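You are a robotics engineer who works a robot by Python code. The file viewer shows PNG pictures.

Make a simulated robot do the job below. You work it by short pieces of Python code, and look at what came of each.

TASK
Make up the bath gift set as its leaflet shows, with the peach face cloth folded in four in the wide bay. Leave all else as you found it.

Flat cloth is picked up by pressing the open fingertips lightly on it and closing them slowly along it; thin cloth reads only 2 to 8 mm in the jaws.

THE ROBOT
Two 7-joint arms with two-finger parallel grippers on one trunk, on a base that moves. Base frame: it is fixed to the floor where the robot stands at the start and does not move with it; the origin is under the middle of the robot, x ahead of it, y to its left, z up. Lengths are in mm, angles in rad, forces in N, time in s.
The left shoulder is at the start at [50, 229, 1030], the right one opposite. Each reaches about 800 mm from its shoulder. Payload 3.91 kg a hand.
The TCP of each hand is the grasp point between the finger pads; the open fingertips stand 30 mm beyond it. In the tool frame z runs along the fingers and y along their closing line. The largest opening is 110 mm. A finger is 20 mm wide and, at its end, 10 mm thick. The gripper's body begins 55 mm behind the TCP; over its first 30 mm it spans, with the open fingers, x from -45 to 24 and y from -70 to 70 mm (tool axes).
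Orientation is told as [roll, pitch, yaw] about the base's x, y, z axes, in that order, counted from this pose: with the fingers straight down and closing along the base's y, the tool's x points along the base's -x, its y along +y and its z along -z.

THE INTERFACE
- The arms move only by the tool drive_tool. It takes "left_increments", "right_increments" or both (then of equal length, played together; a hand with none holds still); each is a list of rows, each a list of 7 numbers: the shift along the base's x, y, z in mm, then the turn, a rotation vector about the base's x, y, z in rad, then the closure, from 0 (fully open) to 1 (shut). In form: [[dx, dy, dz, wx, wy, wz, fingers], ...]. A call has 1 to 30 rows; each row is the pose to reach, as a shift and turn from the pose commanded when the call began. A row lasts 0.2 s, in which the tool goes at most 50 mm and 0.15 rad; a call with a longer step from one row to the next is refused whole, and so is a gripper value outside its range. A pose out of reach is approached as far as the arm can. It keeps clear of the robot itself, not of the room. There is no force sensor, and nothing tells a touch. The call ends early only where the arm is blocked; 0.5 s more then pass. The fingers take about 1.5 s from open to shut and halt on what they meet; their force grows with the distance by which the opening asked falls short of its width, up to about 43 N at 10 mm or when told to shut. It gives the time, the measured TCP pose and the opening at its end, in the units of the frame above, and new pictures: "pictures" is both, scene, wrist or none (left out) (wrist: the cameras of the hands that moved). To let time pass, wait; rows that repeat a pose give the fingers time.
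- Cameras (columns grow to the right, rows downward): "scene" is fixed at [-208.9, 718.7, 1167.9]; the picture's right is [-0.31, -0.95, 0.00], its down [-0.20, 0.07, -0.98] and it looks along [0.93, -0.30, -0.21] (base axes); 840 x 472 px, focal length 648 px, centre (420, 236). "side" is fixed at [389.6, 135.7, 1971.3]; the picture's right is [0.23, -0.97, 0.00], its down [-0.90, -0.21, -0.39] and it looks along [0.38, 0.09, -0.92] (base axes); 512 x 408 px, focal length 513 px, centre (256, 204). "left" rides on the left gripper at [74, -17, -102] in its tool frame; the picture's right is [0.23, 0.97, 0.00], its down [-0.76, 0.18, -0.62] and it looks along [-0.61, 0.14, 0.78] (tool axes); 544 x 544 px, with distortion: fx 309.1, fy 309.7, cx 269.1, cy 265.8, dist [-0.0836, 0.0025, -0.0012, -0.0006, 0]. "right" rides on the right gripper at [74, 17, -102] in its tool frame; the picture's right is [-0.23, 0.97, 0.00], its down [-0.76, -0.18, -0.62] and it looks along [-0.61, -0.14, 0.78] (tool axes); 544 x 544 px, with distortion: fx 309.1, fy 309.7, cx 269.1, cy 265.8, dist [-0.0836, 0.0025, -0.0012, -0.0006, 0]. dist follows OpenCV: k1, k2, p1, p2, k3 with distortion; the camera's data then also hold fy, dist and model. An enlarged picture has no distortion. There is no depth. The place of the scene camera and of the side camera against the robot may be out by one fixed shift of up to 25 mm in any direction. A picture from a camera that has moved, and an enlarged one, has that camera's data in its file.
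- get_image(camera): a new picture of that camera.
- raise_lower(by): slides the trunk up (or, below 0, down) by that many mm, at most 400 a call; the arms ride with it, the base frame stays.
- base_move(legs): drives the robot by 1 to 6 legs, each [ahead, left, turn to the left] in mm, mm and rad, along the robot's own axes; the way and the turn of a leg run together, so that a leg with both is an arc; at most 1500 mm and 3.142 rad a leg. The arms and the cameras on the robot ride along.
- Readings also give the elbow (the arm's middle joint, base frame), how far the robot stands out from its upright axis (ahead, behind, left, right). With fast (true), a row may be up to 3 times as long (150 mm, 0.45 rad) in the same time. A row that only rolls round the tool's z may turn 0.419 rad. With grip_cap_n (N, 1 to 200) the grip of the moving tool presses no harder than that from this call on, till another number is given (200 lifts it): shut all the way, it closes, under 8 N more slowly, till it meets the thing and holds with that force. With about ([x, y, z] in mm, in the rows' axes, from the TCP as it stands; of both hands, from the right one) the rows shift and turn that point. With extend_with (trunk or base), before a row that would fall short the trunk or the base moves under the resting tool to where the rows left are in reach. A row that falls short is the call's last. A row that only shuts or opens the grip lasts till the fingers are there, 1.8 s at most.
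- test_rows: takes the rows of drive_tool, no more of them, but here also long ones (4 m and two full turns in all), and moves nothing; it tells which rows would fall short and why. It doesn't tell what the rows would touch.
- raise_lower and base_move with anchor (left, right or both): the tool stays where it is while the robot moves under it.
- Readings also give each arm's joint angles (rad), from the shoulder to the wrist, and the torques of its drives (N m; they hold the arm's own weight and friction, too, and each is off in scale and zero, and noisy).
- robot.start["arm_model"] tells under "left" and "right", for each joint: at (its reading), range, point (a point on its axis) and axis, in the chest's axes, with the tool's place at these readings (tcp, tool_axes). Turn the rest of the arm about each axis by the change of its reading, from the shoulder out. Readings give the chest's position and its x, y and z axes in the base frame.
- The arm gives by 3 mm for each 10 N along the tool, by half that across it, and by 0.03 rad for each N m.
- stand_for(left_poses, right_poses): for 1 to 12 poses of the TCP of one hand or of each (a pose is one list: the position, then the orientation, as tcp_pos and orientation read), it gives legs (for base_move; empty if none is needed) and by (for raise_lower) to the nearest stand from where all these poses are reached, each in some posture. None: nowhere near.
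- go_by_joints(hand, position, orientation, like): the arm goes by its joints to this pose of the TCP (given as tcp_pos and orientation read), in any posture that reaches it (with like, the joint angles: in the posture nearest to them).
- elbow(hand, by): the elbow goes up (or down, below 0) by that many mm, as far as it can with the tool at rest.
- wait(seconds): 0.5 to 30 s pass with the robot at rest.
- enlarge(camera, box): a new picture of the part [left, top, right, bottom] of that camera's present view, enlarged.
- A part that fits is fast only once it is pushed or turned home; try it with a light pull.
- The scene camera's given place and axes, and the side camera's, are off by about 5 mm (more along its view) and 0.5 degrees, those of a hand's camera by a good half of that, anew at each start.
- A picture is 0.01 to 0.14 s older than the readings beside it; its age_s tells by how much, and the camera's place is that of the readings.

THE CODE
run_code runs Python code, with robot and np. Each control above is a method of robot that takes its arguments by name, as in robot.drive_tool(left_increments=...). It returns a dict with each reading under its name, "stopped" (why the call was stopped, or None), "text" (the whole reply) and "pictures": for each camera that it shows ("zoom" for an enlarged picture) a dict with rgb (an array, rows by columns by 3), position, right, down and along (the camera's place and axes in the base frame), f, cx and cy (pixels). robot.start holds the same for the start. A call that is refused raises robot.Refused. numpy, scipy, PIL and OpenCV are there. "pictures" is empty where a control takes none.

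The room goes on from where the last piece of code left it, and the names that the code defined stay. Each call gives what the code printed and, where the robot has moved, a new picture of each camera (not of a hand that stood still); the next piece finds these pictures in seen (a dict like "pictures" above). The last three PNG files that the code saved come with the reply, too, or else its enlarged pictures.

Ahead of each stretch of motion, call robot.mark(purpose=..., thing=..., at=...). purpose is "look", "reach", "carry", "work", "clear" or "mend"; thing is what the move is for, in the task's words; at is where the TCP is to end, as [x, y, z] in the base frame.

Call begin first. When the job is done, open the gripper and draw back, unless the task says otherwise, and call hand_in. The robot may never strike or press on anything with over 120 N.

Request:
begin()

```text
The code runs in /workdir/runs/start0.
clock: 0.0
left_tcp_pos: [342.0, 353.9, 1074.7]
left_orientation: [0.0, -0.001, 0.002]
left_finger_gap: 110.0
left_joint angles: [-0.026, 2.183, 0.417, 1.869, 2.271, -1.696, 0.485]
left_joint torques: [5.81, 7.45, 4.66, -3.42, 0.04, -0.07, 0.03]
left_elbow: [77.2, 479.6, 1212.0]
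right_tcp_pos: [351.8, 19.2, 1085.3]
right_orientation: [0.001, 0.0, -0.002]
right_finger_gap: 109.9
right_joint angles: [1.991, 0.157, -1.251, 1.564, -1.127, 1.929, -1.585]
right_joint torques: [10.4, 1.88, 5.72, -2.24, -0.02, 0.01, 0.0]
right_elbow: [330.8, -258.1, 1162.5]
trunk travel left (down, up): [-250.0, 253.0]
robot x, y, heading: [-1.8, -1.2, -0.005]
stands out: [405.0, 295.0, 552.0, 320.0]
chest position: [-0.4, -1.1, 1029.1]
chest axes: [[1.0, 0.0, 0.0], [0.0, 1.0, 0.0], [0.0, 0.0, 1.0]]
at 0 s; pictures: scene, right, left, side
```

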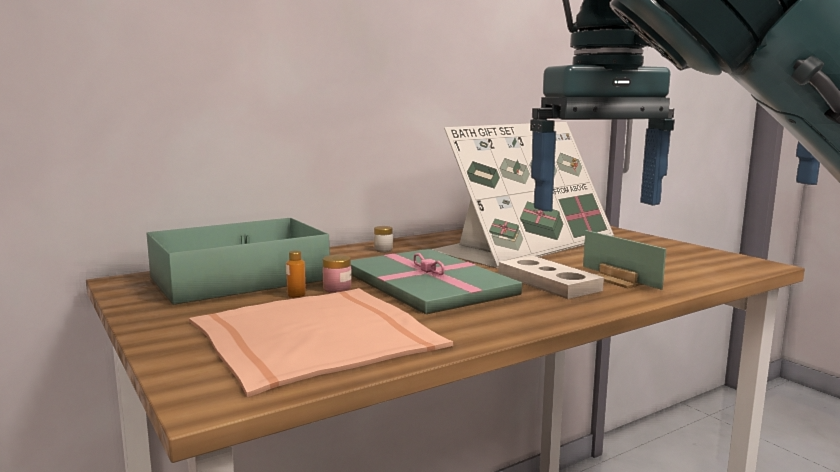

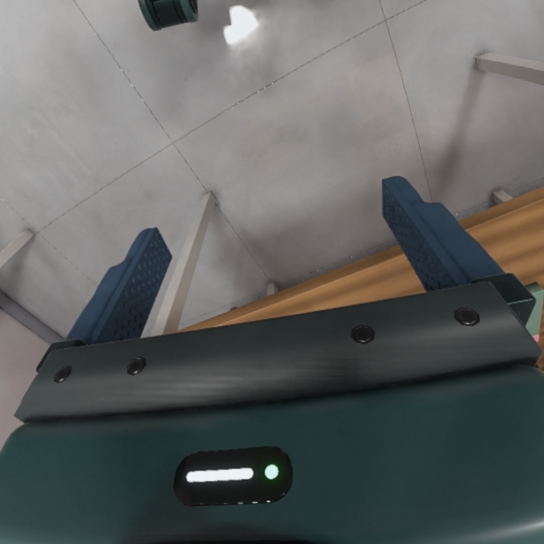

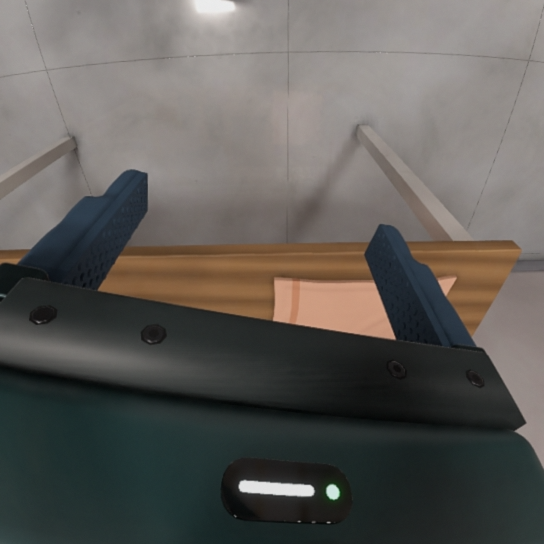

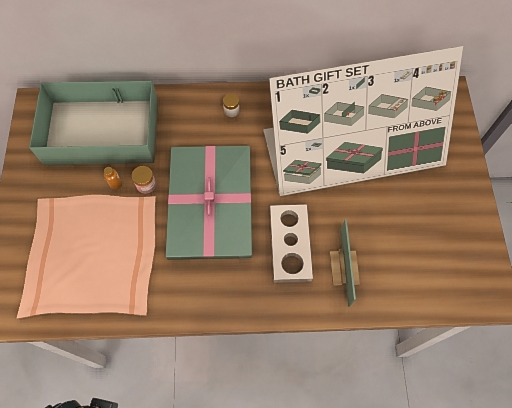

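```python
from PIL import Image
def save(p,name):
    Image.fromarray(np.asarray(p['rgb']).astype(np.uint8)).save(name)
r=robot.enlarge(camera='side',box=[262,40,472,205]); save(r['pictures']['zoom'],'a.png'); print(r['text'])
r=robot.enlarge(camera='scene',box=[435,115,625,275]); save(r['pictures']['zoom'],'b.png')
r=robot.enlarge(camera='side',box=[20,65,180,205]); save(r['pictures']['zoom'],'c.png')
print(robot.start.keys())
print(robot.start['arm_model'])
for k,v in robot.start['pictures'].items(): print(k,{a:b for a,b in v.items() if a!='rgb'})
```

```text
2.44 times; it has an f, cx and cy of its own
dict_keys(['stopped', 'text', 'clock', 'left_tcp_pos', 'left_orientation', 'left_finger_gap', 'left_joint angles', 'left_joint torques', 'left_elbow', 'right_tcp_pos', 'right_orientation', 'right_finger_gap', 'right_joint angles', 'right_joint torques', 'right_elbow', 'trunk travel left (down, up)', 'robot x, y, heading', 'stands out', 'chest position', 'chest axes', 'pictures', 'arm_model'])
{'left': {'at': [-0.02618, 2.18271, 0.41661, 1.86872, 2.2705, -1.69576, 0.4859], 'range': [[-1.15192, 2.96706], [-0.40143, 2.56563], [-2.56563, 2.56563], [0.03491, 2.51327], [-2.86234, 2.86234], [-2.00713, 2.00713], [-3.00197, 3.00197]], 'point': [[50.0, 164.6, 0.0], [50.0, 229.0, 0.0], [51.4, 305.1, 53.4], [73.1, 478.1, 184.2], [163.1, 448.0, 209.0], [342.1, 353.6, 234.5], [342.2, 353.6, 179.5]], 'axis': [[0.0, -1.0, 0.0], [0.9997, 0.0, -0.0261], [-0.015, -0.8185, -0.5743], [0.3849, 0.5253, -0.7588], [-0.8777, 0.4625, -0.1251], [-0.4662, -0.8847, -0.0003], [-0.0004, -0.0001, 1.0]], 'slides': [False, False, False, False, False, False, False], 'tcp': [342.2, 353.6, 44.5], 'tool_axes': [[-1.0, -0.0009, -0.0004], [-0.0009, 1.0, 0.0001], [0.0004, 0.0001, -1.0]]}, 'right': {'at': [1.99142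, 0.15638, -1.25088, 1.56312, -1.12818, 1.92876, -1.58406], 'range': [[-1.15192, 2.96706], [-0.40143, 2.56563], [-2.56563, 2.56563], [0.03491, 2.51327], [-2.86234, 2.86234], [-2.00713, 2.00713], [-3.00197, 3.00197]], 'point': [[50.0, -164.6, 0.0], [50.0, -229.0, 0.0], [133.9, -243.5, 37.5], [329.7, -258.5, 132.0], [349.0, -171.9, 173.6], [351.8, 19.1, 245.1], [351.7, 19.2, 190.1]], 'axis': [[0.0, -1.0, 0.0], [0.4083, 0.0, -0.9128], [0.9017, -0.1558, 0.4033], [-0.4323, -0.3106, 0.8465], [0.0135, 0.9365, 0.3505], [-0.9999, 0.0143, 0.0005], [-0.0005, 0.0002, -1.0]], 'slides': [False, False, False, False, False, False, False], 'tcp': [351.7, 19.2, 55.1], 'tool_axes': [[-1.0, 0.0009, 0.0005], [0.0009, 1.0, 0.0002], [-0.0005, 0.0002, -1.0]]}}
scene {'position': array([-208.9,  718.7, 1167.9]), 'right': array([-0.3104, -0.9506,  0.    ]), 'down': array([-0.2009,  0.0656, -0.9774]), 'along': array([ 0.9291, -0.3034, -0.2114]), 'f': 648.4, 'cx': 420.0, 'cy': 236.0, 'age_s': 0.026}
right {'position': array([ 277.2,   35.3, 1187.7]), 'right': array([ 0.2294,  0.9733, -0.0012]), 'down': array([ 0.7623, -0.1788,  0.6221]), 'along': array([ 0.6053, -0.1437, -0.783 ]), 'f': 309.1, 'cx': 269.1, 'cy': 265.8, 'fy': 309.7, 'dist': array([-0.0836,  0.0025, -0.0012, -0.0006,  0.    ]), 'model': 'radial', 'age_s': 0.028}
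left {'position': array([ 269.4,  337.2, 1175.7]), 'right': array([-2.281e-01,  9.736e-01,  7.000e-04]), 'down': array([0.7614, 0.1779, 0.6235]), 'along': array([ 0.6069,  0.1427, -0.7819]), 'f': 309.1, 'cx': 269.1, 'cy': 265.8, 'fy': 309.7, 'dist': array([-0.0836,  0.0025, -0.0012, -0.0006,  0.    ]), 'model': 'radial', 'age_s': 0.026}
side {'position': array([ 389.6,  135.7, 1971.3]), 'right': array([ 0.2256, -0.9742,  0.    ]), 'down': array([-0.8955, -0.2074, -0.3938]), 'along': array([ 0.3836,  0.0888, -0.9192]), 'f': 513.3, 'cx': 256.0, 'cy': 204.0, 'age_s': 0.027}
at 0 s; pictures: a.png, b.png, c.png
```

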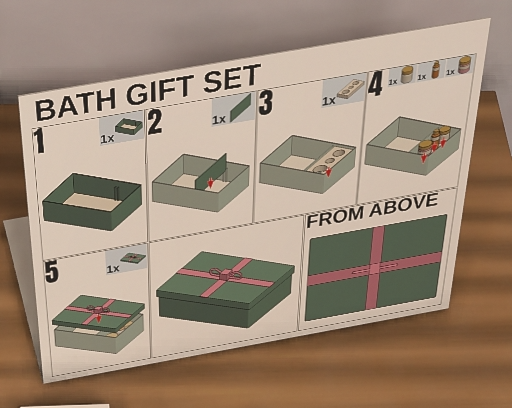

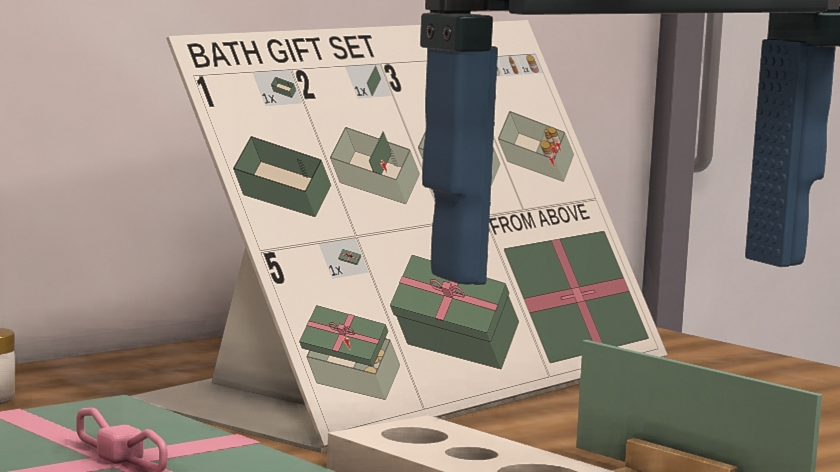

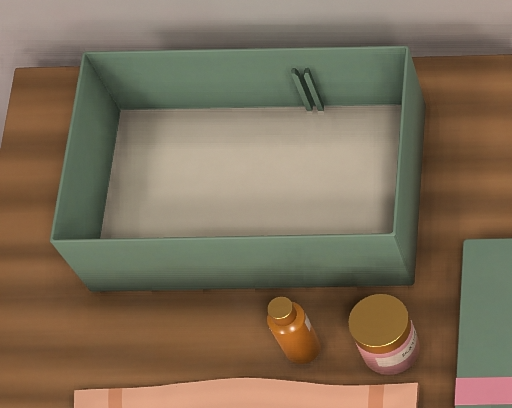

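```python
r=robot.enlarge(camera='side',box=[400,55,465,120]); save(r['pictures']['zoom'],'a.png'); print(r['text'])
r=robot.enlarge(camera='side',box=[355,62,420,127]); save(r['pictures']['zoom'],'b.png')
r=robot.enlarge(camera='scene',box=[535,120,600,185]); save(r['pictures']['zoom'],'c.png')
```

```text
6.28 times; it has an f, cx and cy of its own
at 0 s; pictures: a.png, b.png, c.png
```

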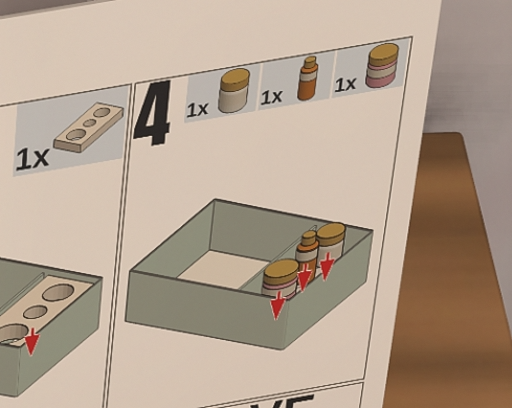

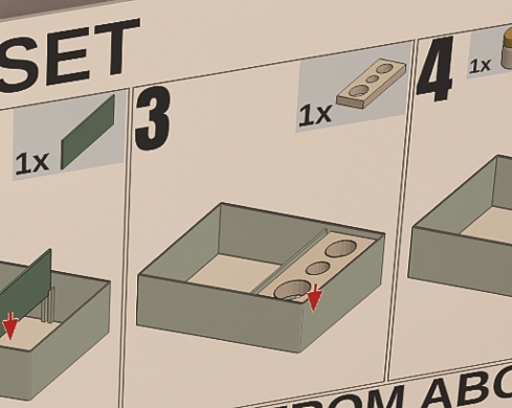

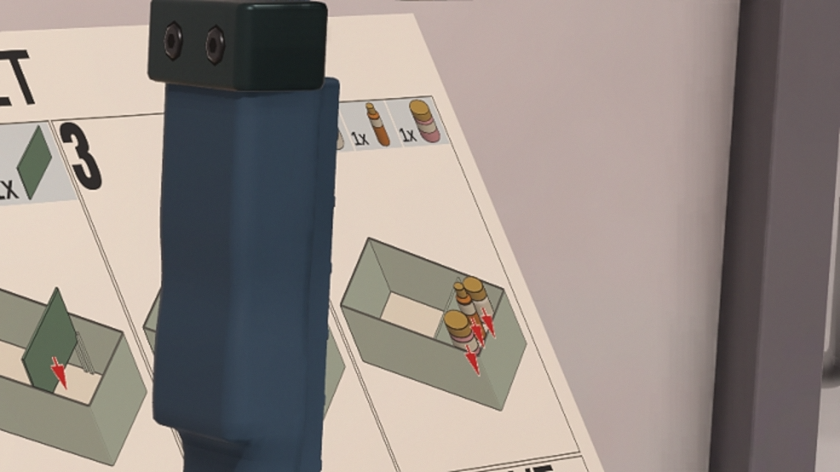

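```python
r=robot.enlarge(camera='side',box=[255,195,385,315]); save(r['pictures']['zoom'],'a.png'); print(r['text'])
r=robot.enlarge(camera='scene',box=[480,215,680,325]); save(r['pictures']['zoom'],'b.png')
r=robot.enlarge(camera='scene',box=[265,205,535,335]); save(r['pictures']['zoom'],'c.png')
```

```text
3.40 times; it has an f, cx and cy of its own
at 0 s; pictures: a.png, b.png, c.png
```

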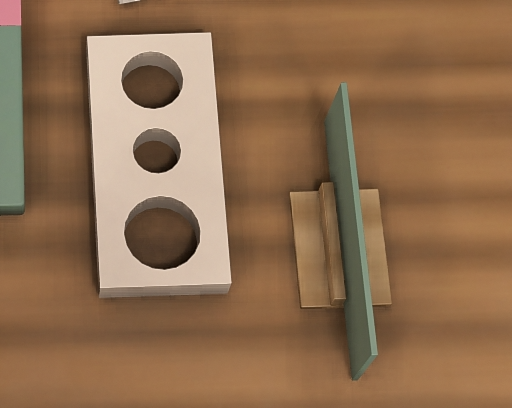

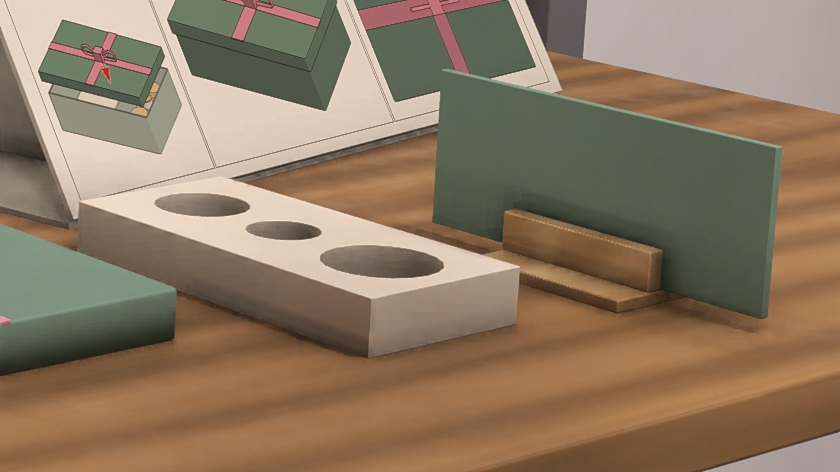

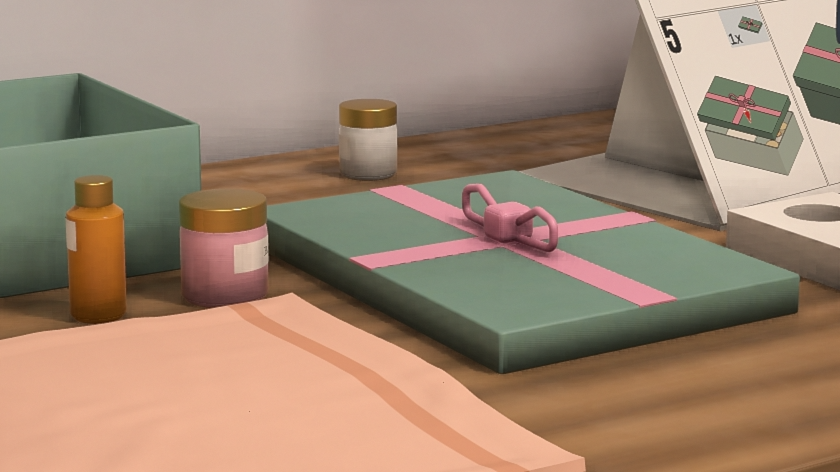

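```python
import cv2
from PIL import Image, ImageDraw
np.set_printoptions(precision=1,suppress=True,linewidth=160)
Z={}
def zoom(name,cam,box,file=None,grid=True):
    r=robot.enlarge(camera=cam,box=box); p=r['pictures']['zoom']; Z[name]=p
    if file: show(p,file,grid)
    return p
def show(p,file,grid=True,scale=None,pts=None):
    im=np.asarray(p['rgb']).astype(np.uint8)
    if scale is None: scale=2 if im.shape[1]<600 else 1
    I=Image.fromarray(im).resize((im.shape[1]*scale,im.shape[0]*scale),Image.BICUBIC)
    d=ImageDraw.Draw(I)
    if pts is not None:
        for q in pts:
            u,v=proj(p,q); u=(u+.5)*scale; v=(v+.5)*scale
            d.line([u-5,v,u+5,v],fill=(255,0,0)); d.line([u,v-5,u,v+5],fill=(255,0,0))
    I.save(file)
def ray(p,u,v):
    if 'dist' in p and p.get('dist') is not None and np.any(p['dist']):
        K=np.array([[p['f'],0,p['cx']],[0,p.get('fy',p['f']),p['cy']],[0,0,1]])
        x,y=cv2.undistortPoints(np.array([[[u,v]]],float),K,np.array(p['dist'],float))[0,0]
    else:
        x=(u-p['cx'])/p['f']; y=(v-p['cy'])/p.get('fy',p['f'])
    d=np.array(p['right'])*x+np.array(p['down'])*y+np.array(p['along'])
    return np.array(p['position'],float),d/np.linalg.norm(d)
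def proj(p,P):
    q=np.array(P,float)-p['position']; x=q@p['right']/(q@p['along']); y=q@p['down']/(q@p['along'])
    if 'dist' in p and p.get('dist') is not None and np.any(p['dist']):
        k1,k2,p1,p2,k3=p['dist']; r2=x*x+y*y; s=1+k1*r2+k2*r2*r2+k3*r2**3
        x,y=x*s+2*p1*x*y+p2*(r2+2*x*x), y*s+p1*(r2+2*y*y)+2*p2*x*y
    return np.array([p['f']*x+p['cx'],p.get('fy',p['f'])*y+p['cy']])
def onz(p,u,v,z):
    o,d=ray(p,u,v); return o+d*(z-o[2])/d[2]
def tri(*obs):
    A=np.zeros((3,3));b=np.zeros(3);R=[]
    for p,u,v in obs:
        o,d=ray(p,u,v);M=np.eye(3)-np.outer(d,d);A+=M;b+=M@o;R.append((o,M))
    X=np.linalg.solve(A,b)
    return X,[round(float(np.linalg.norm(M@(X-o))),1) for o,M in R]
p=zoom('sc_box','scene',[135,200,345,318],'a.png'); print({a:b for a,b in p.items() if a!='rgb'},p['rgb'].shape)
p=zoom('sd_box','side',[25,70,165,182],'b.png'); print({a:b for a,b in p.items() if a!='rgb'},p['rgb'].shape)
p=zoom('sd_cloth','side',[5,180,185,324],'c.png')
```

```text
{'position': array([-208.9,  718.7, 1167.9]), 'right': array([-0.3, -1. ,  0. ]), 'down': array([-0.2,  0.1, -1. ]), 'along': array([ 0.9, -0.3, -0.2]), 'f': 2593.6, 'cx': 1140.0, 'cy': 144.0, 'age_s': 0.026} (472, 840, 3)
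{'position': array([ 389.6,  135.7, 1971.3]), 'right': array([ 0.2, -1. ,  0. ]), 'down': array([-0.9, -0.2, -0.4]), 'along': array([ 0.4,  0.1, -0.9]), 'f': 1870.0, 'cx': 842.5, 'cy': 488.1, 'age_s': 0.027} (408, 512, 3)
at 0 s; pictures: a.png, b.png, c.png
```

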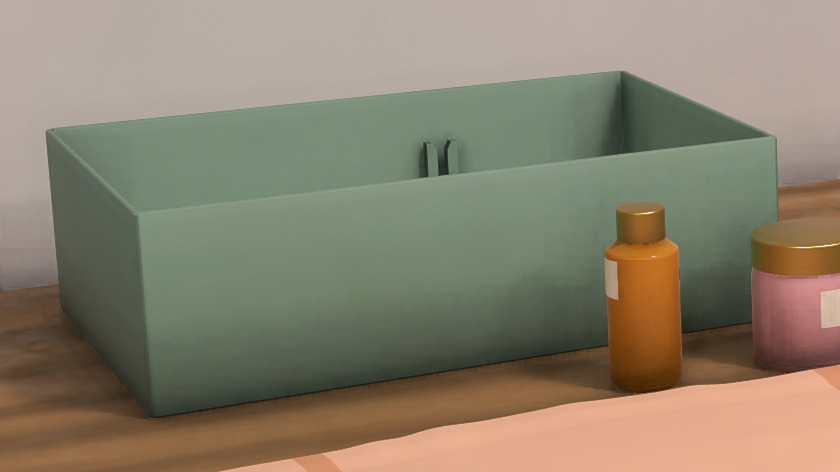

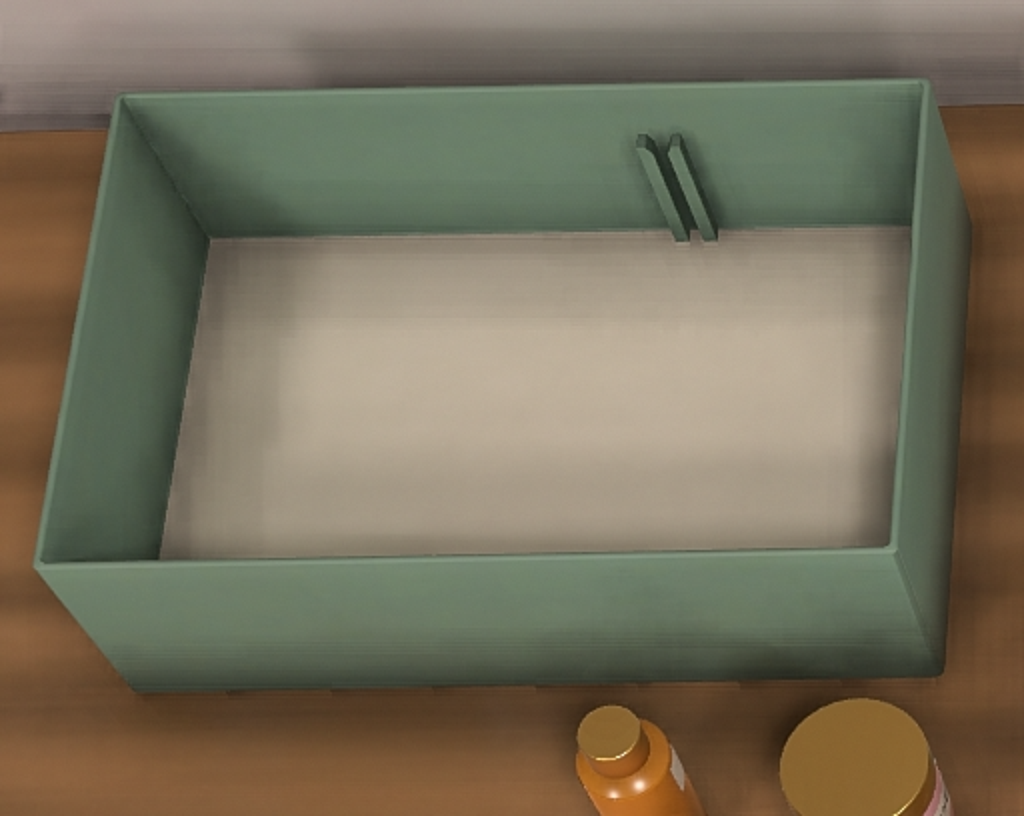

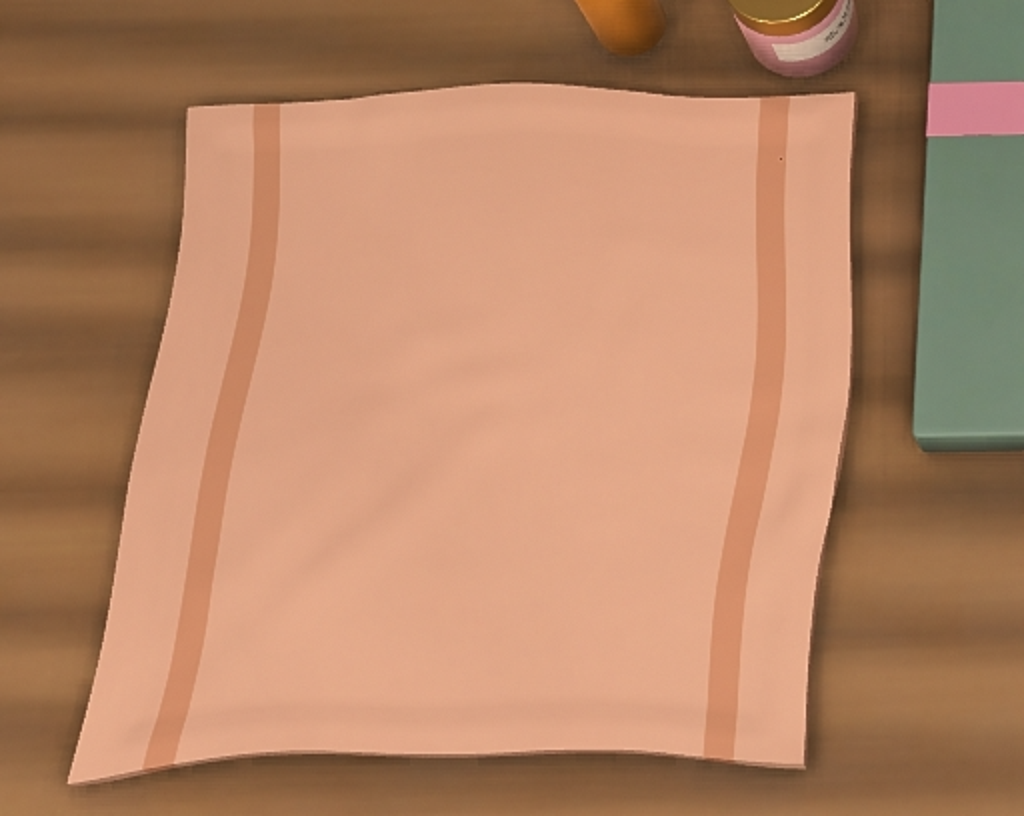

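```python
A=Z['sc_box'];B=Z['sd_box']
for n,a,b in [('FL top',(136,214),(35,566)),('BL top',(47,130),(119,95)),('BR top',(623,70),(928,80)),('FR top',(777,137),(895,550)),('FL bot',(153,417),(135,692)),('rib L top',(428,143),(643,137)),('rib R top',(452,140),(676,136)),('bottle top',(640,208),(609,732))]:
    print(n,tri((A,*a),(B,b[0]/2,b[1]/2)))
zoom('sc_ins','scene',[485,220,675,327],'a.png')
zoom('sd_ins','side',[250,195,390,307],'b.png')
zoom('sd_lid','side',[120,135,290,271],'c.png')
```

```text
FL top (array([846.3, 784. , 926.3]), [2.2, 2.2])
BL top (array([1022.7,  828.7,  926.9]), [3.0, 3.0])
BR top (array([1091.1,  564.6,  926.7]), [3.6, 3.6])
FR top (array([914.8, 519.2, 925.4]), [2.8, 2.8])
FL bot (array([844.6, 783.4, 843.7]), [2.8, 2.8])
rib L top (array([1062.6,  662.8,  901.7]), [3.1, 3.1])
rib R top (array([1065.3,  651.5,  902. ]), [2.9, 2.9])
bottle top (array([836. , 590.4, 916.4]), [2.8, 2.8])
at 0 s; pictures: a.png, b.png, c.png
```

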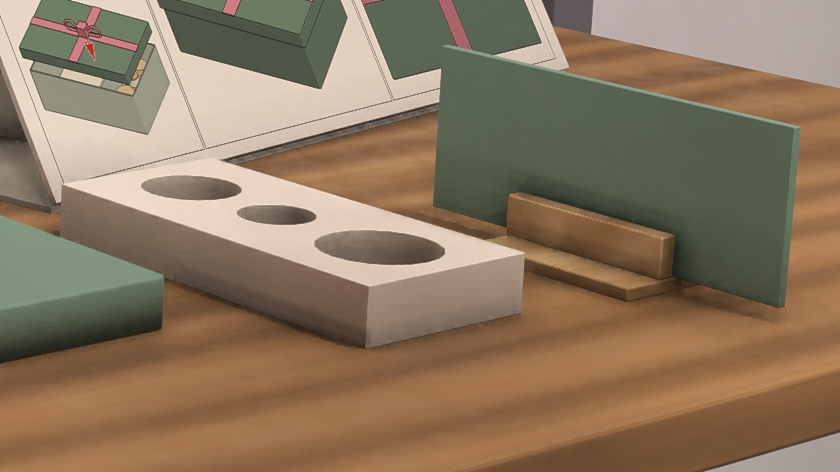

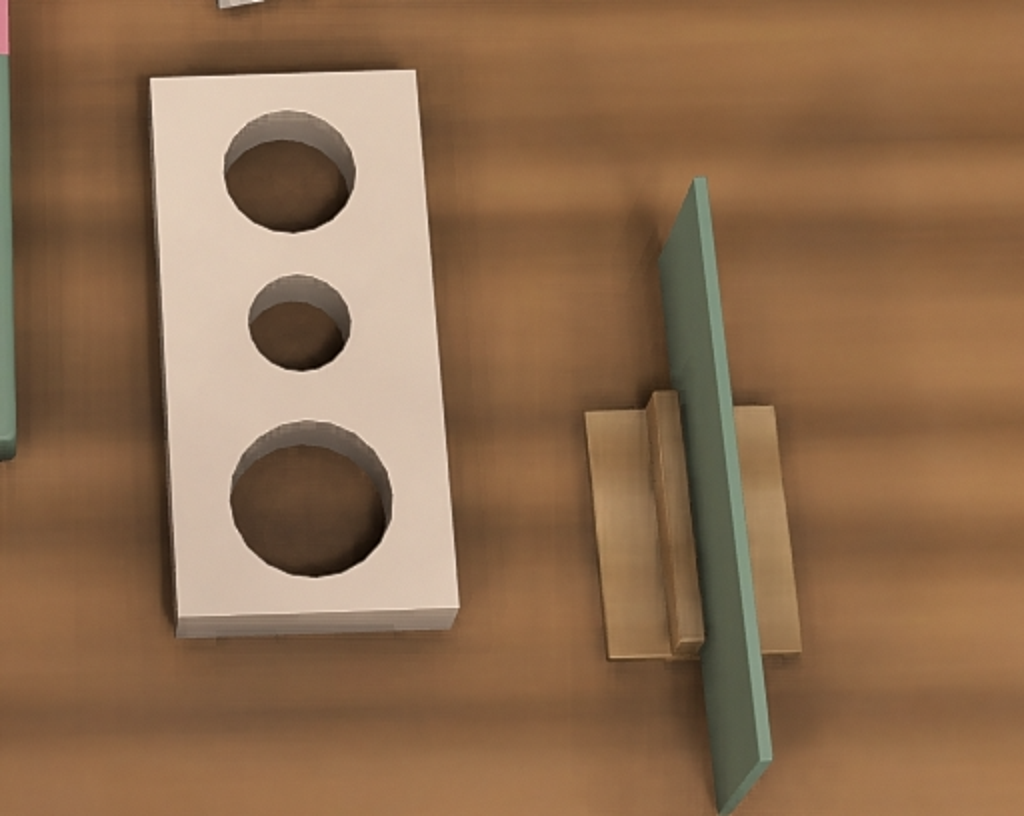

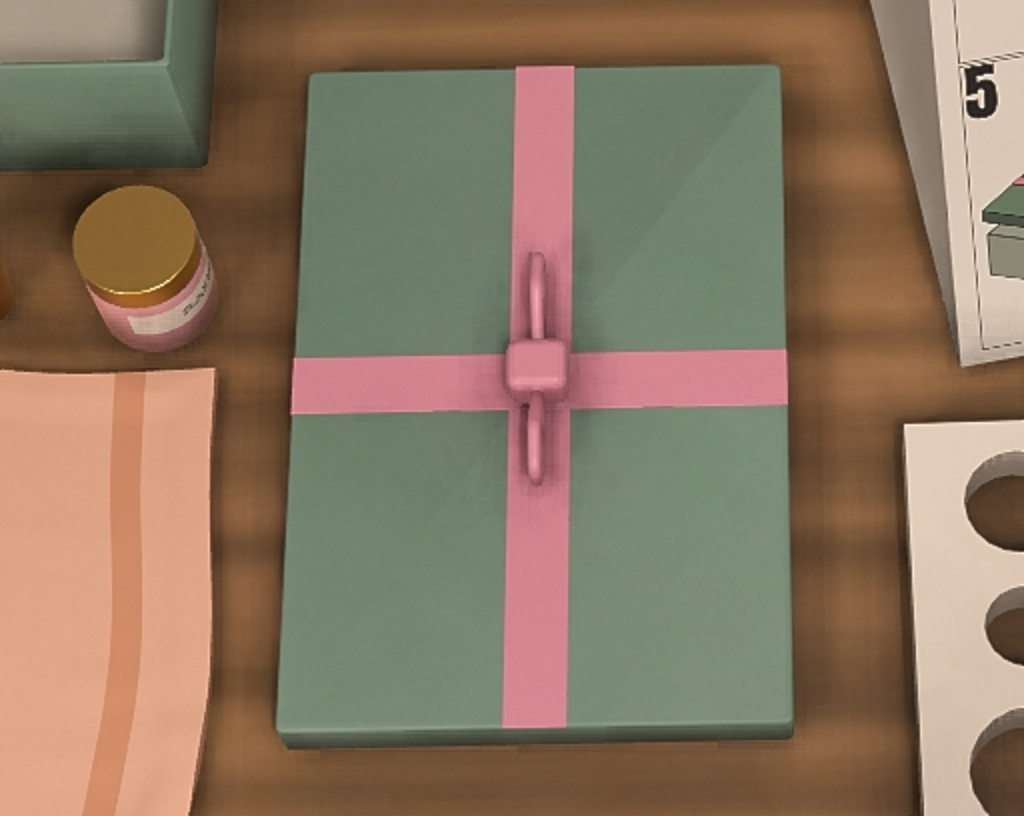

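```python
A=Z['sc_ins'];B=Z['sd_ins']
M={}
for n,a,b in [('ins BL',(62,185),(150,78)),('ins BR',(215,158),(415,70)),('ins FL',(370,287),(177,618)),('ins FR',(524,254),(459,607)),('ins FL bot',(366,348),(177,638)),('ins FR bot',(521,313),(452,628)),
 ('hole far',(191,188),(289.5,171.5)),('hole mid',(276.5,214.5),(299.5,322.5)),('hole near',(379.5,247.5),(311.5,498.5)),
 ('div far top',(446,45),(701,178)),('div near top',(797,127),(766,759)),('div near bot',(781,306),(723,813))]:
    M[n],e=tri((A,*a),(B,b[0]/2,b[1]/2)); print(n,M[n],e)
zoom('sc_lid','scene',[340,215,535,325],'a.png')
zoom('sc_cloth','scene',[180,250,465,410],'b.png')
zoom('sd_jar','side',[90,80,250,208],'c.png')
S=robot.start['pictures']
for n,a,b in [('table BL',(86,280),(17,86)),('table FR',(804,268),(512,323))]:
    print(n,onz(S['scene'],*a,843),onz(S['side'],*b,843))
print(onz(S['scene'],168,444,843),onz(S['side'],0,332,843),onz(S['side'],511,317,843))
```

```text
ins BL [857.1 212.2 864.2] [3.7, 3.7]
ins BR [878.7 129.3 864.6] [3.3, 3.3]
ins FL [685.7 166.1 863.6] [3.9, 3.9]
ins FR [709.   83.7 862.8] [4.4, 4.4]
ins FL bot [686.2 165.7 839.6] [4.3, 4.3]
ins FR bot [708.8  83.4 838.9] [4.4, 4.4]
hole far [835.9 162.3 864.1] [4.1, 4.1]
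hole mid [786.8 149.  864. ] [4.1, 4.1]
hole near [732.  134.  863.6] [4.2, 4.2]
div far top [840.9  39.2 916.8] [4.1, 4.1]
div near top [670.   -7.1 915.8] [4.2, 4.2]
div near bot [669.7  -6.6 844.8] [4.5, 4.5]
table BL [1049.1  941.8  843. ] [1049.2  939.1  843. ]
table FR [ 711.3 -361.4  843. ] [ 711.7 -361.3  843. ]
[400.9 772.6 843. ] [442.6 715.7 843. ] [ 724.5 -358.8  843. ]
at 0 s; pictures: a.png, b.png, c.png
```

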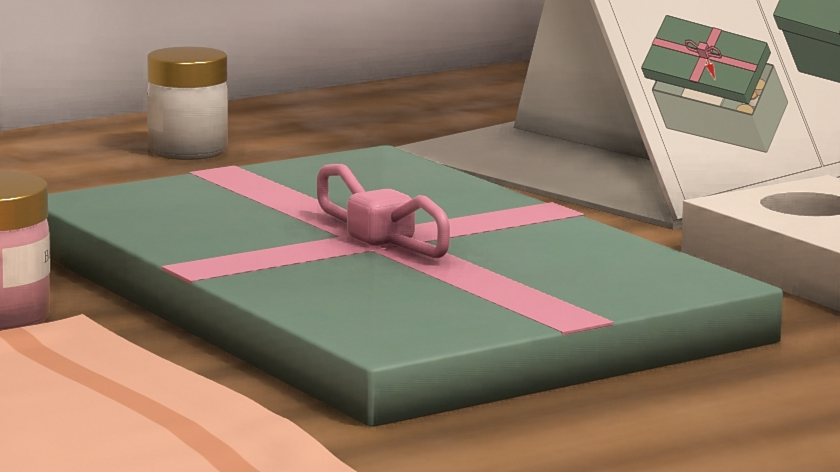

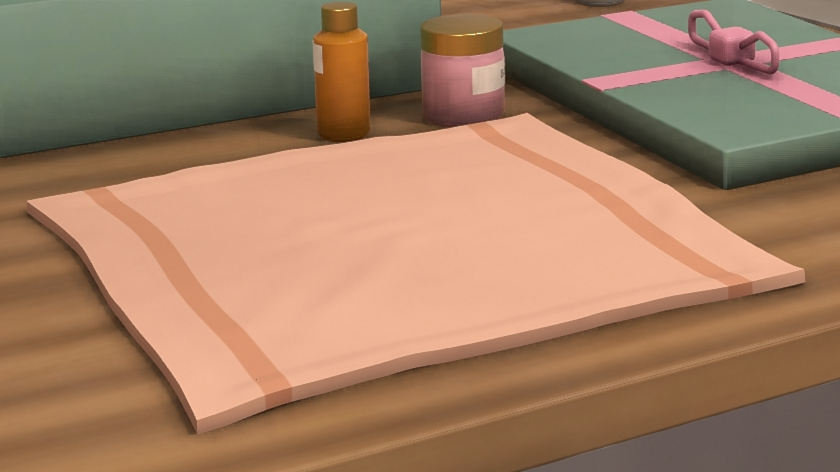

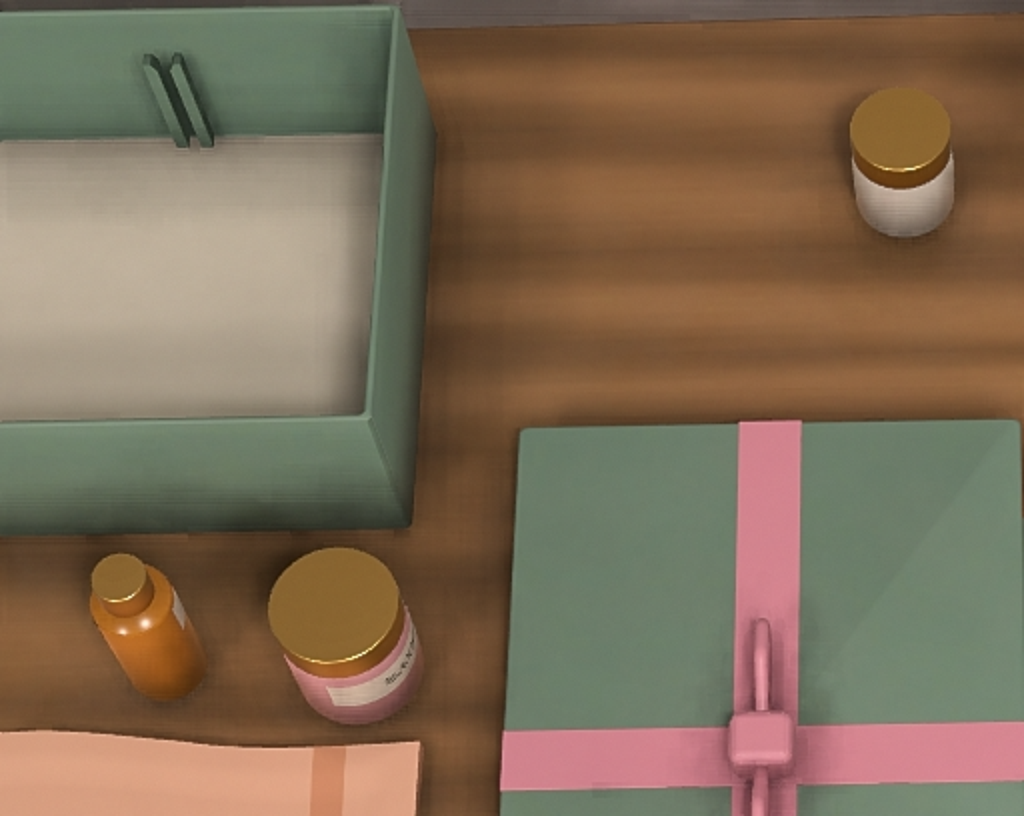

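```python
OBS=[]
def add(n,pa,a,pb,b):
    M[n],e=tri((Z[pa],*a),(Z[pb],b[0]/2,b[1]/2)); OBS.append((n,pa,a,pb,(b[0]/2,b[1]/2)))
for n,a,b in [('box FL',(136,214),(35,566)),('box BL',(47,130),(119,95)),('box BR',(623,70),(928,80)),('box FR',(777,137),(895,550)),('box FL bot',(153,417),(135,692)),('rib L',(428,143),(643,137)),('rib R',(452,140),(676,136)),('bottle top',(640,208),(609,732))]: add(n,'sc_box',a,'sd_box',b)
for n,a,b in [('ins BL',(62,185),(150,78)),('ins BR',(215,158),(415,70)),('ins FL',(370,287),(177,618)),('ins FR',(524,254),(459,607)),('ins FL bot',(366,348),(177,638)),('ins FR bot',(521,313),(452,628)),
 ('hole far',(191,188),(289.5,171.5)),('hole mid',(276.5,214.5),(299.5,322.5)),('hole near',(379.5,247.5),(311.5,498.5)),
 ('div far top',(446,45),(701,178)),('div near top',(797,127),(766,759)),('div near bot',(781,306),(723,813))]: add(n,'sc_ins',a,'sd_ins',b)
for n,a,b in [('lid FL',(371,371),(277,730)),('lid FR',(782,288),(793,721)),('lid BR',(387,145),(779,65)),('lid FL bot',(372,426),(285,748)),('knot top',(381,195),(537,362)),('rib front',(588,328),(535,727)),('rib back',(214,169),(545,66)),('rib left',(177,274),(292,386)),('rib right',(568,209),(787,377))]: add(n,'sc_lid',a,'sd_lid',b)
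add('white top','sc_lid',(188,54),'sd_jar',(900,129))
add('pink top','sc_cloth',(462,24),'sd_jar',(334,604))
for n,a,b in [('cl BL',(27,201),(188,108)),('cl BR',(527,113),(855,93)),('cl FR',(805,269),(805,765)),('cl FL',(196,420),(68,783))]: add(n,'sc_cloth',a,'sd_cloth',b)
th=np.radians(14.7)
def toT(P): 
    c,s=np.cos(th),np.sin(th); return np.array([c*P[0]+s*P[1],-s*P[0]+c*P[1],P[2]])
def toB(P):
    c,s=np.cos(th),np.sin(th); return np.array([c*P[0]-s*P[1],s*P[0]+c*P[1],P[2]])
for n in M: print(f'{n:14s}',M[n],toT(M[n]))
for P in ([1049.1,941.8,843],[711.3,-361.4,843],[400.9,772.6,843]): print(toT(P))
```

```text
ins BL         [857.1 212.2 864.2] [882.9 -12.2 864.2]
ins BR         [878.7 129.3 864.6] [882.8 -97.9 864.6]
ins FL         [685.7 166.1 863.6] [705.4 -13.4 863.6]
ins FR         [709.   83.7 862.8] [707.  -99.  862.8]
ins FL bot     [686.2 165.7 839.6] [705.8 -13.9 839.6]
ins FR bot     [708.8  83.4 838.9] [706.8 -99.2 838.9]
hole far       [835.9 162.3 864.1] [849.7 -55.2 864.1]
hole mid       [786.8 149.  864. ] [798.9 -55.6 864. ]
hole near      [732.  134.  863.6] [742.  -56.1 863.6]
div far top    [840.9  39.2 916.8] [ 823.4 -175.5  916.8]
div near top   [670.   -7.1 915.8] [ 646.3 -176.9  915.8]
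div near bot   [669.7  -6.6 844.8] [ 646.1 -176.3  844.8]
box FL         [846.3 784.  926.3] [1017.5  543.6  926.3]
box BL         [1022.7  828.7  926.9] [1199.6  542.   926.9]
box BR         [1091.1  564.6  926.7] [1198.7  269.2  926.7]
box FR         [914.8 519.2 925.4] [1016.6  270.1  925.4]
box FL bot     [844.6 783.4 843.7] [1015.8  543.4  843.7]
rib L          [1062.6  662.8  901.7] [1196.   371.4  901.7]
rib R          [1065.3  651.5  902. ] [1195.8  359.8  902. ]
bottle top     [836.  590.4 916.4] [958.5 358.9 916.4]
lid FL         [682.7 414.7 861.3] [765.6 227.9 861.3]
lid FR         [730.9 227.6 861.3] [764.7  34.6 861.3]
lid BR         [1003.5  297.6  862.2] [1046.2   33.2  862.2]
lid FL bot     [681.9 414.6 841.1] [764.7 228.  841.1]
knot top       [843.2 355.6 881.6] [905.8 130.  881.6]
rib front      [706.2 321.  861.3] [764.5 131.3 861.3]
rib back       [980.  390.2 863.4] [1046.9  128.8  863.4]
rib left       [818.7 449.9 862.9] [906.1 227.5 862.9]
rib right      [867.4 261.8 862.1] [905.4  33.1 862.1]
white top      [1103.6  368.6  891.5] [1161.    76.5  891.5]
pink top       [851.8 518.4 896.6] [955.5 285.3 896.6]
cl BL          [753.9 757.8 848.3] [921.5 541.7 848.3]
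cl BR          [825.1 486.7 847.7] [921.6 261.4 847.7]
cl FR          [550.3 420.6 847.2] [639.  267.2 847.2]
cl FL          [478.7 692.9 847.5] [638.9 548.8 847.5]
[1253.7  644.8  843. ]
[ 596.3 -530.1  843. ]
[583.8 645.6 843. ]
at 0 s; pictures: none, as the robot has not moved
```

```python
p=zoom('sc_hand','scene',[500,50,700,220],'a.png')
t=np.array(robot.start['left_tcp_pos'])
pts=[t+np.array([dx,dy,dz]) for dx in(-10,10) for dy in(-65,-55,55,65) for dz in(-30,)]+[t+np.array([dx,dy,55]) for dx in(-24,45) for dy in(-70,70)]
show(p,'a.png',pts=pts,scale=2)
zoom('rw','right',[90,0,290,100],'b.png')
for hand in ('left','right'):
    poses=[list(toB([1108,366,930]))+[0,0,th],list(toB([1108,317,890]))+[0,0,th+np.pi/2],list(toB([735,-176,920]))+[0,0,th],list(toB([1161,76,900]))+[0,0,th]]
    r=robot.stand_for(**{hand+'_poses':[[float(x) for x in q] for q in poses]}); print(hand,r['text'])
```

```text
left legs: [[375.0, 300.0, 0.0], [0.0, 0.0, -1.047]]
by: -100.0
right legs: [[375.0, 300.0, 0.0], [0.0, 0.0, 1.571]]
by: -100.0
at 0 s; pictures: scene, side, a.png, b.png
```

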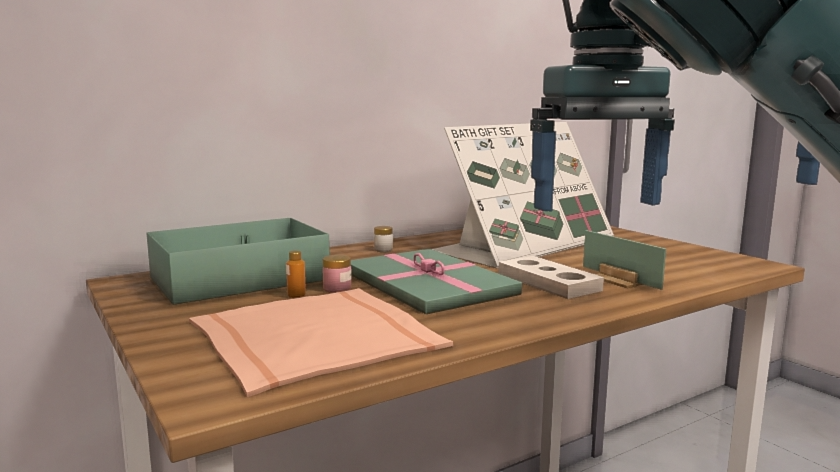

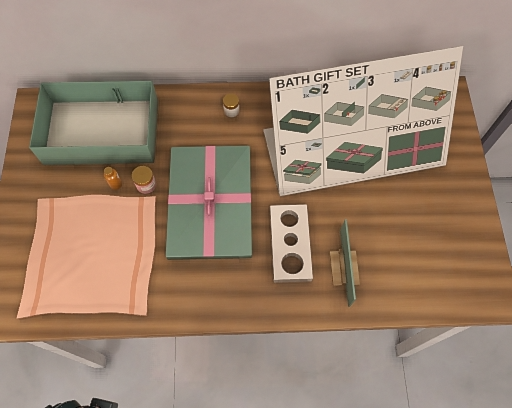

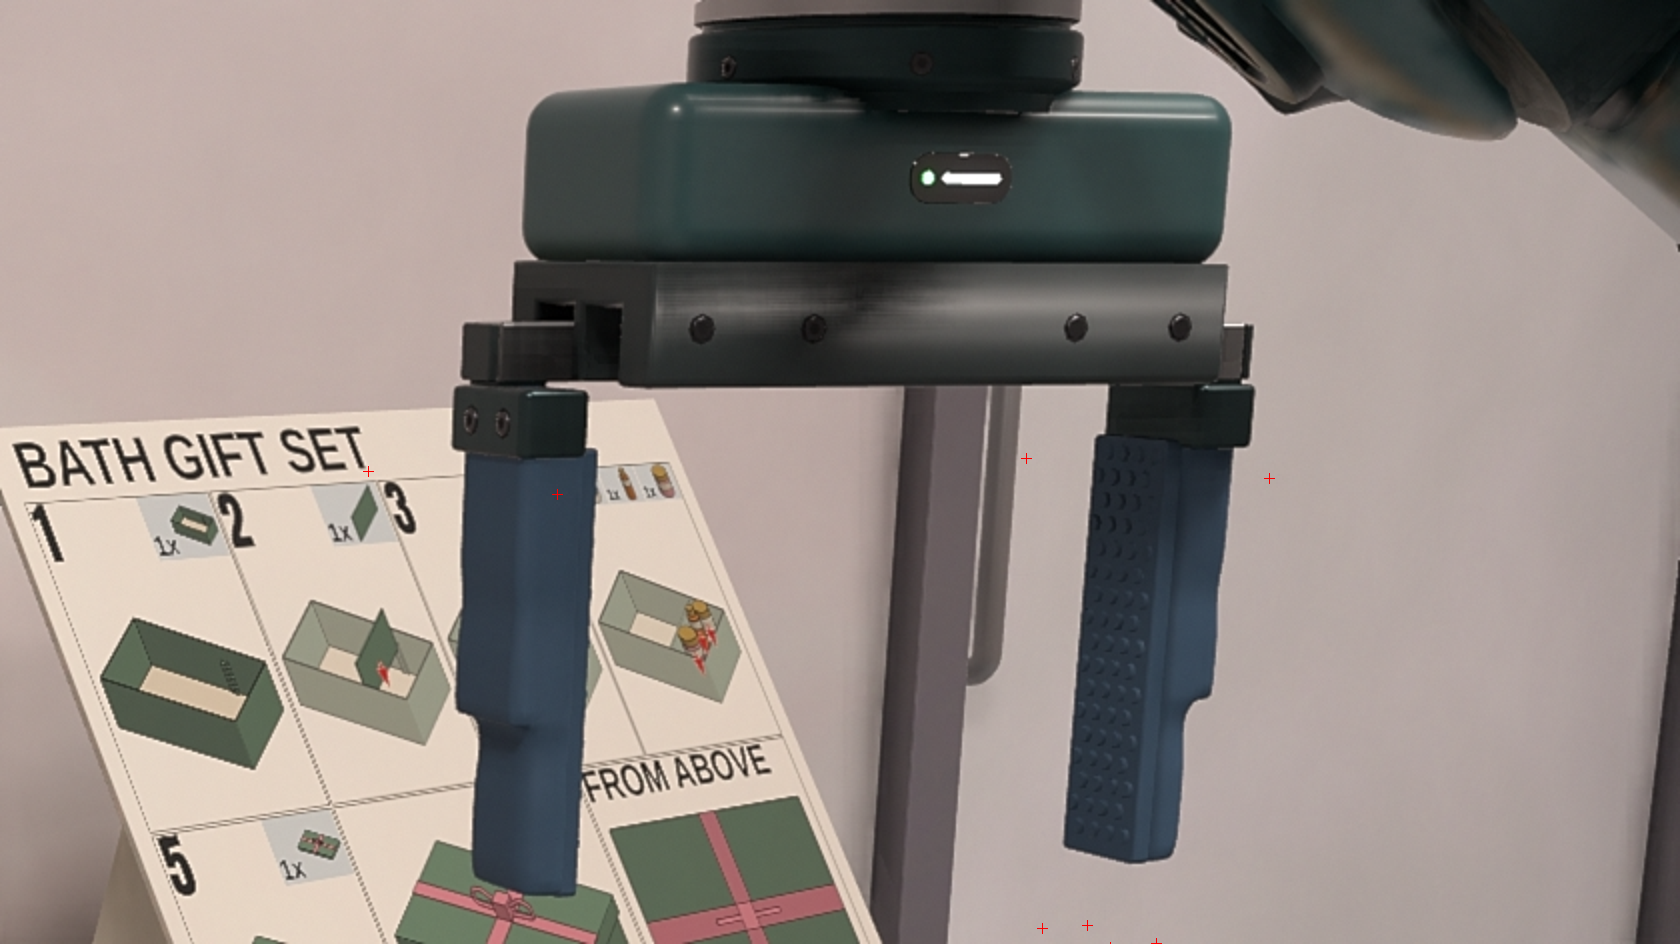

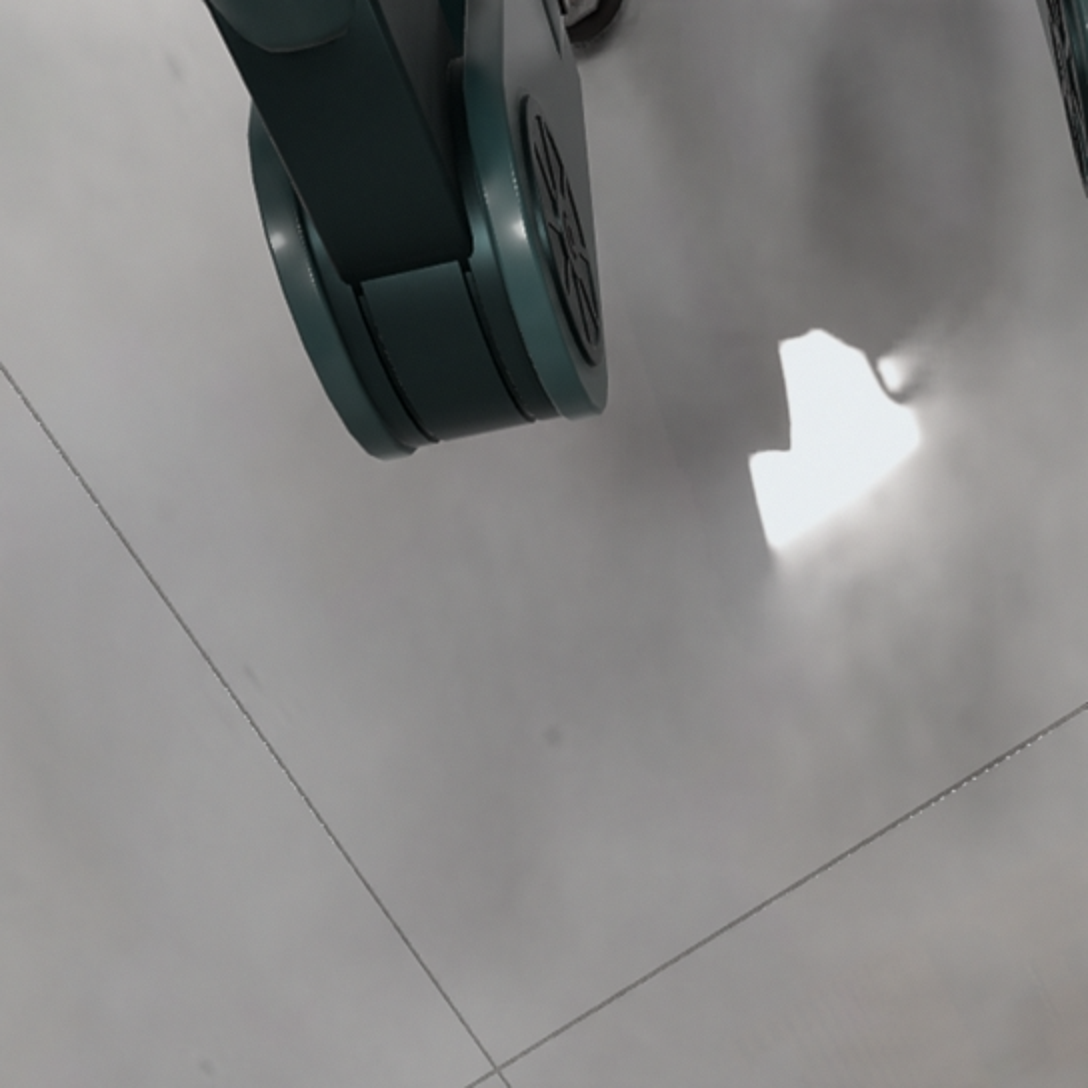

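```python
from scipy.spatial.transform import Rotation as Rot
from scipy.optimize import least_squares
AM=robot.start['arm_model']
R0=np.diag([-1.,1,-1])
def ori2R(o): return Rot.from_euler('xyz',o).as_matrix()@R0
def R2ori(R): return Rot.from_matrix(R@R0.T).as_euler('xyz')
def fk(hand,q,full=False):
    m=AM[hand]; R=np.eye(3); t=np.zeros(3); P=[];AX=[]
    for i in range(7):
        a=np.array(m['axis'][i]);a=a/np.linalg.norm(a);p=np.array(m['point'][i])
        P.append(R@p+t);AX.append(R@a)
        Ri=Rot.from_rotvec(a*(q[i]-m['at'][i])).as_matrix()
        t=t+R@(p-Ri@p);R=R@Ri
    pos=R@np.array(m['tcp'])+t; Rt=R@np.array(m['tool_axes']).T
    return (pos,Rt,np.array(P),np.array(AX)) if full else (pos,Rt)
for h in ('left','right'):
    pos,Rt,P,AX=fk(h,np.zeros(7),True); print(h,pos);print(P);print(np.round(AX,2));print(np.round(Rt,2))
zoom('lw_cloth','left',[255,200,535,360],'a.png')
zoom('sc_f1','scene',[515,130,575,220],'b.png')
zoom('sc_f2','scene',[625,120,685,210],'c.png')
```

```text
left [  50.  229. -800.]
[[  50.   164.6    0. ]
 [  50.   229.     0. ]
 [  50.   229.   -93. ]
 [  70.   229.  -310. ]
 [  50.   229.  -406. ]
 [  50.   229.  -610. ]
 [  50.1  229.  -665. ]]
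[[ 0. -1.  0.]
 [ 1.  0.  0.]
 [-0. -0.  1.]
 [-0. -1. -0.]
 [-0. -0.  1.]
 [-0. -1. -0.]
 [ 0. -0.  1.]]
[[-1.  0. -0.]
 [ 0.  1.  0.]
 [ 0.  0. -1.]]
right [  50.  -229.1 -799.9]
[[  50.  -164.6    0. ]
 [  50.  -229.     0. ]
 [  50.  -229.   -93. ]
 [  70.  -229.  -310. ]
 [  50.1 -229.  -406. ]
 [  50.1 -229.  -609.9]
 [  50.  -229.1 -664.9]]
[[ 0. -1.  0.]
 [-1.  0.  0.]
 [-0. -0. -1.]
 [ 0. -1.  0.]
 [ 0. -0. -1.]
 [ 0. -1. -0.]
 [-0.  0. -1.]]
[[-1. -0. -0.]
 [-0.  1.  0.]
 [ 0.  0. -1.]]
at 0 s; pictures: a.png, b.png, c.png
```

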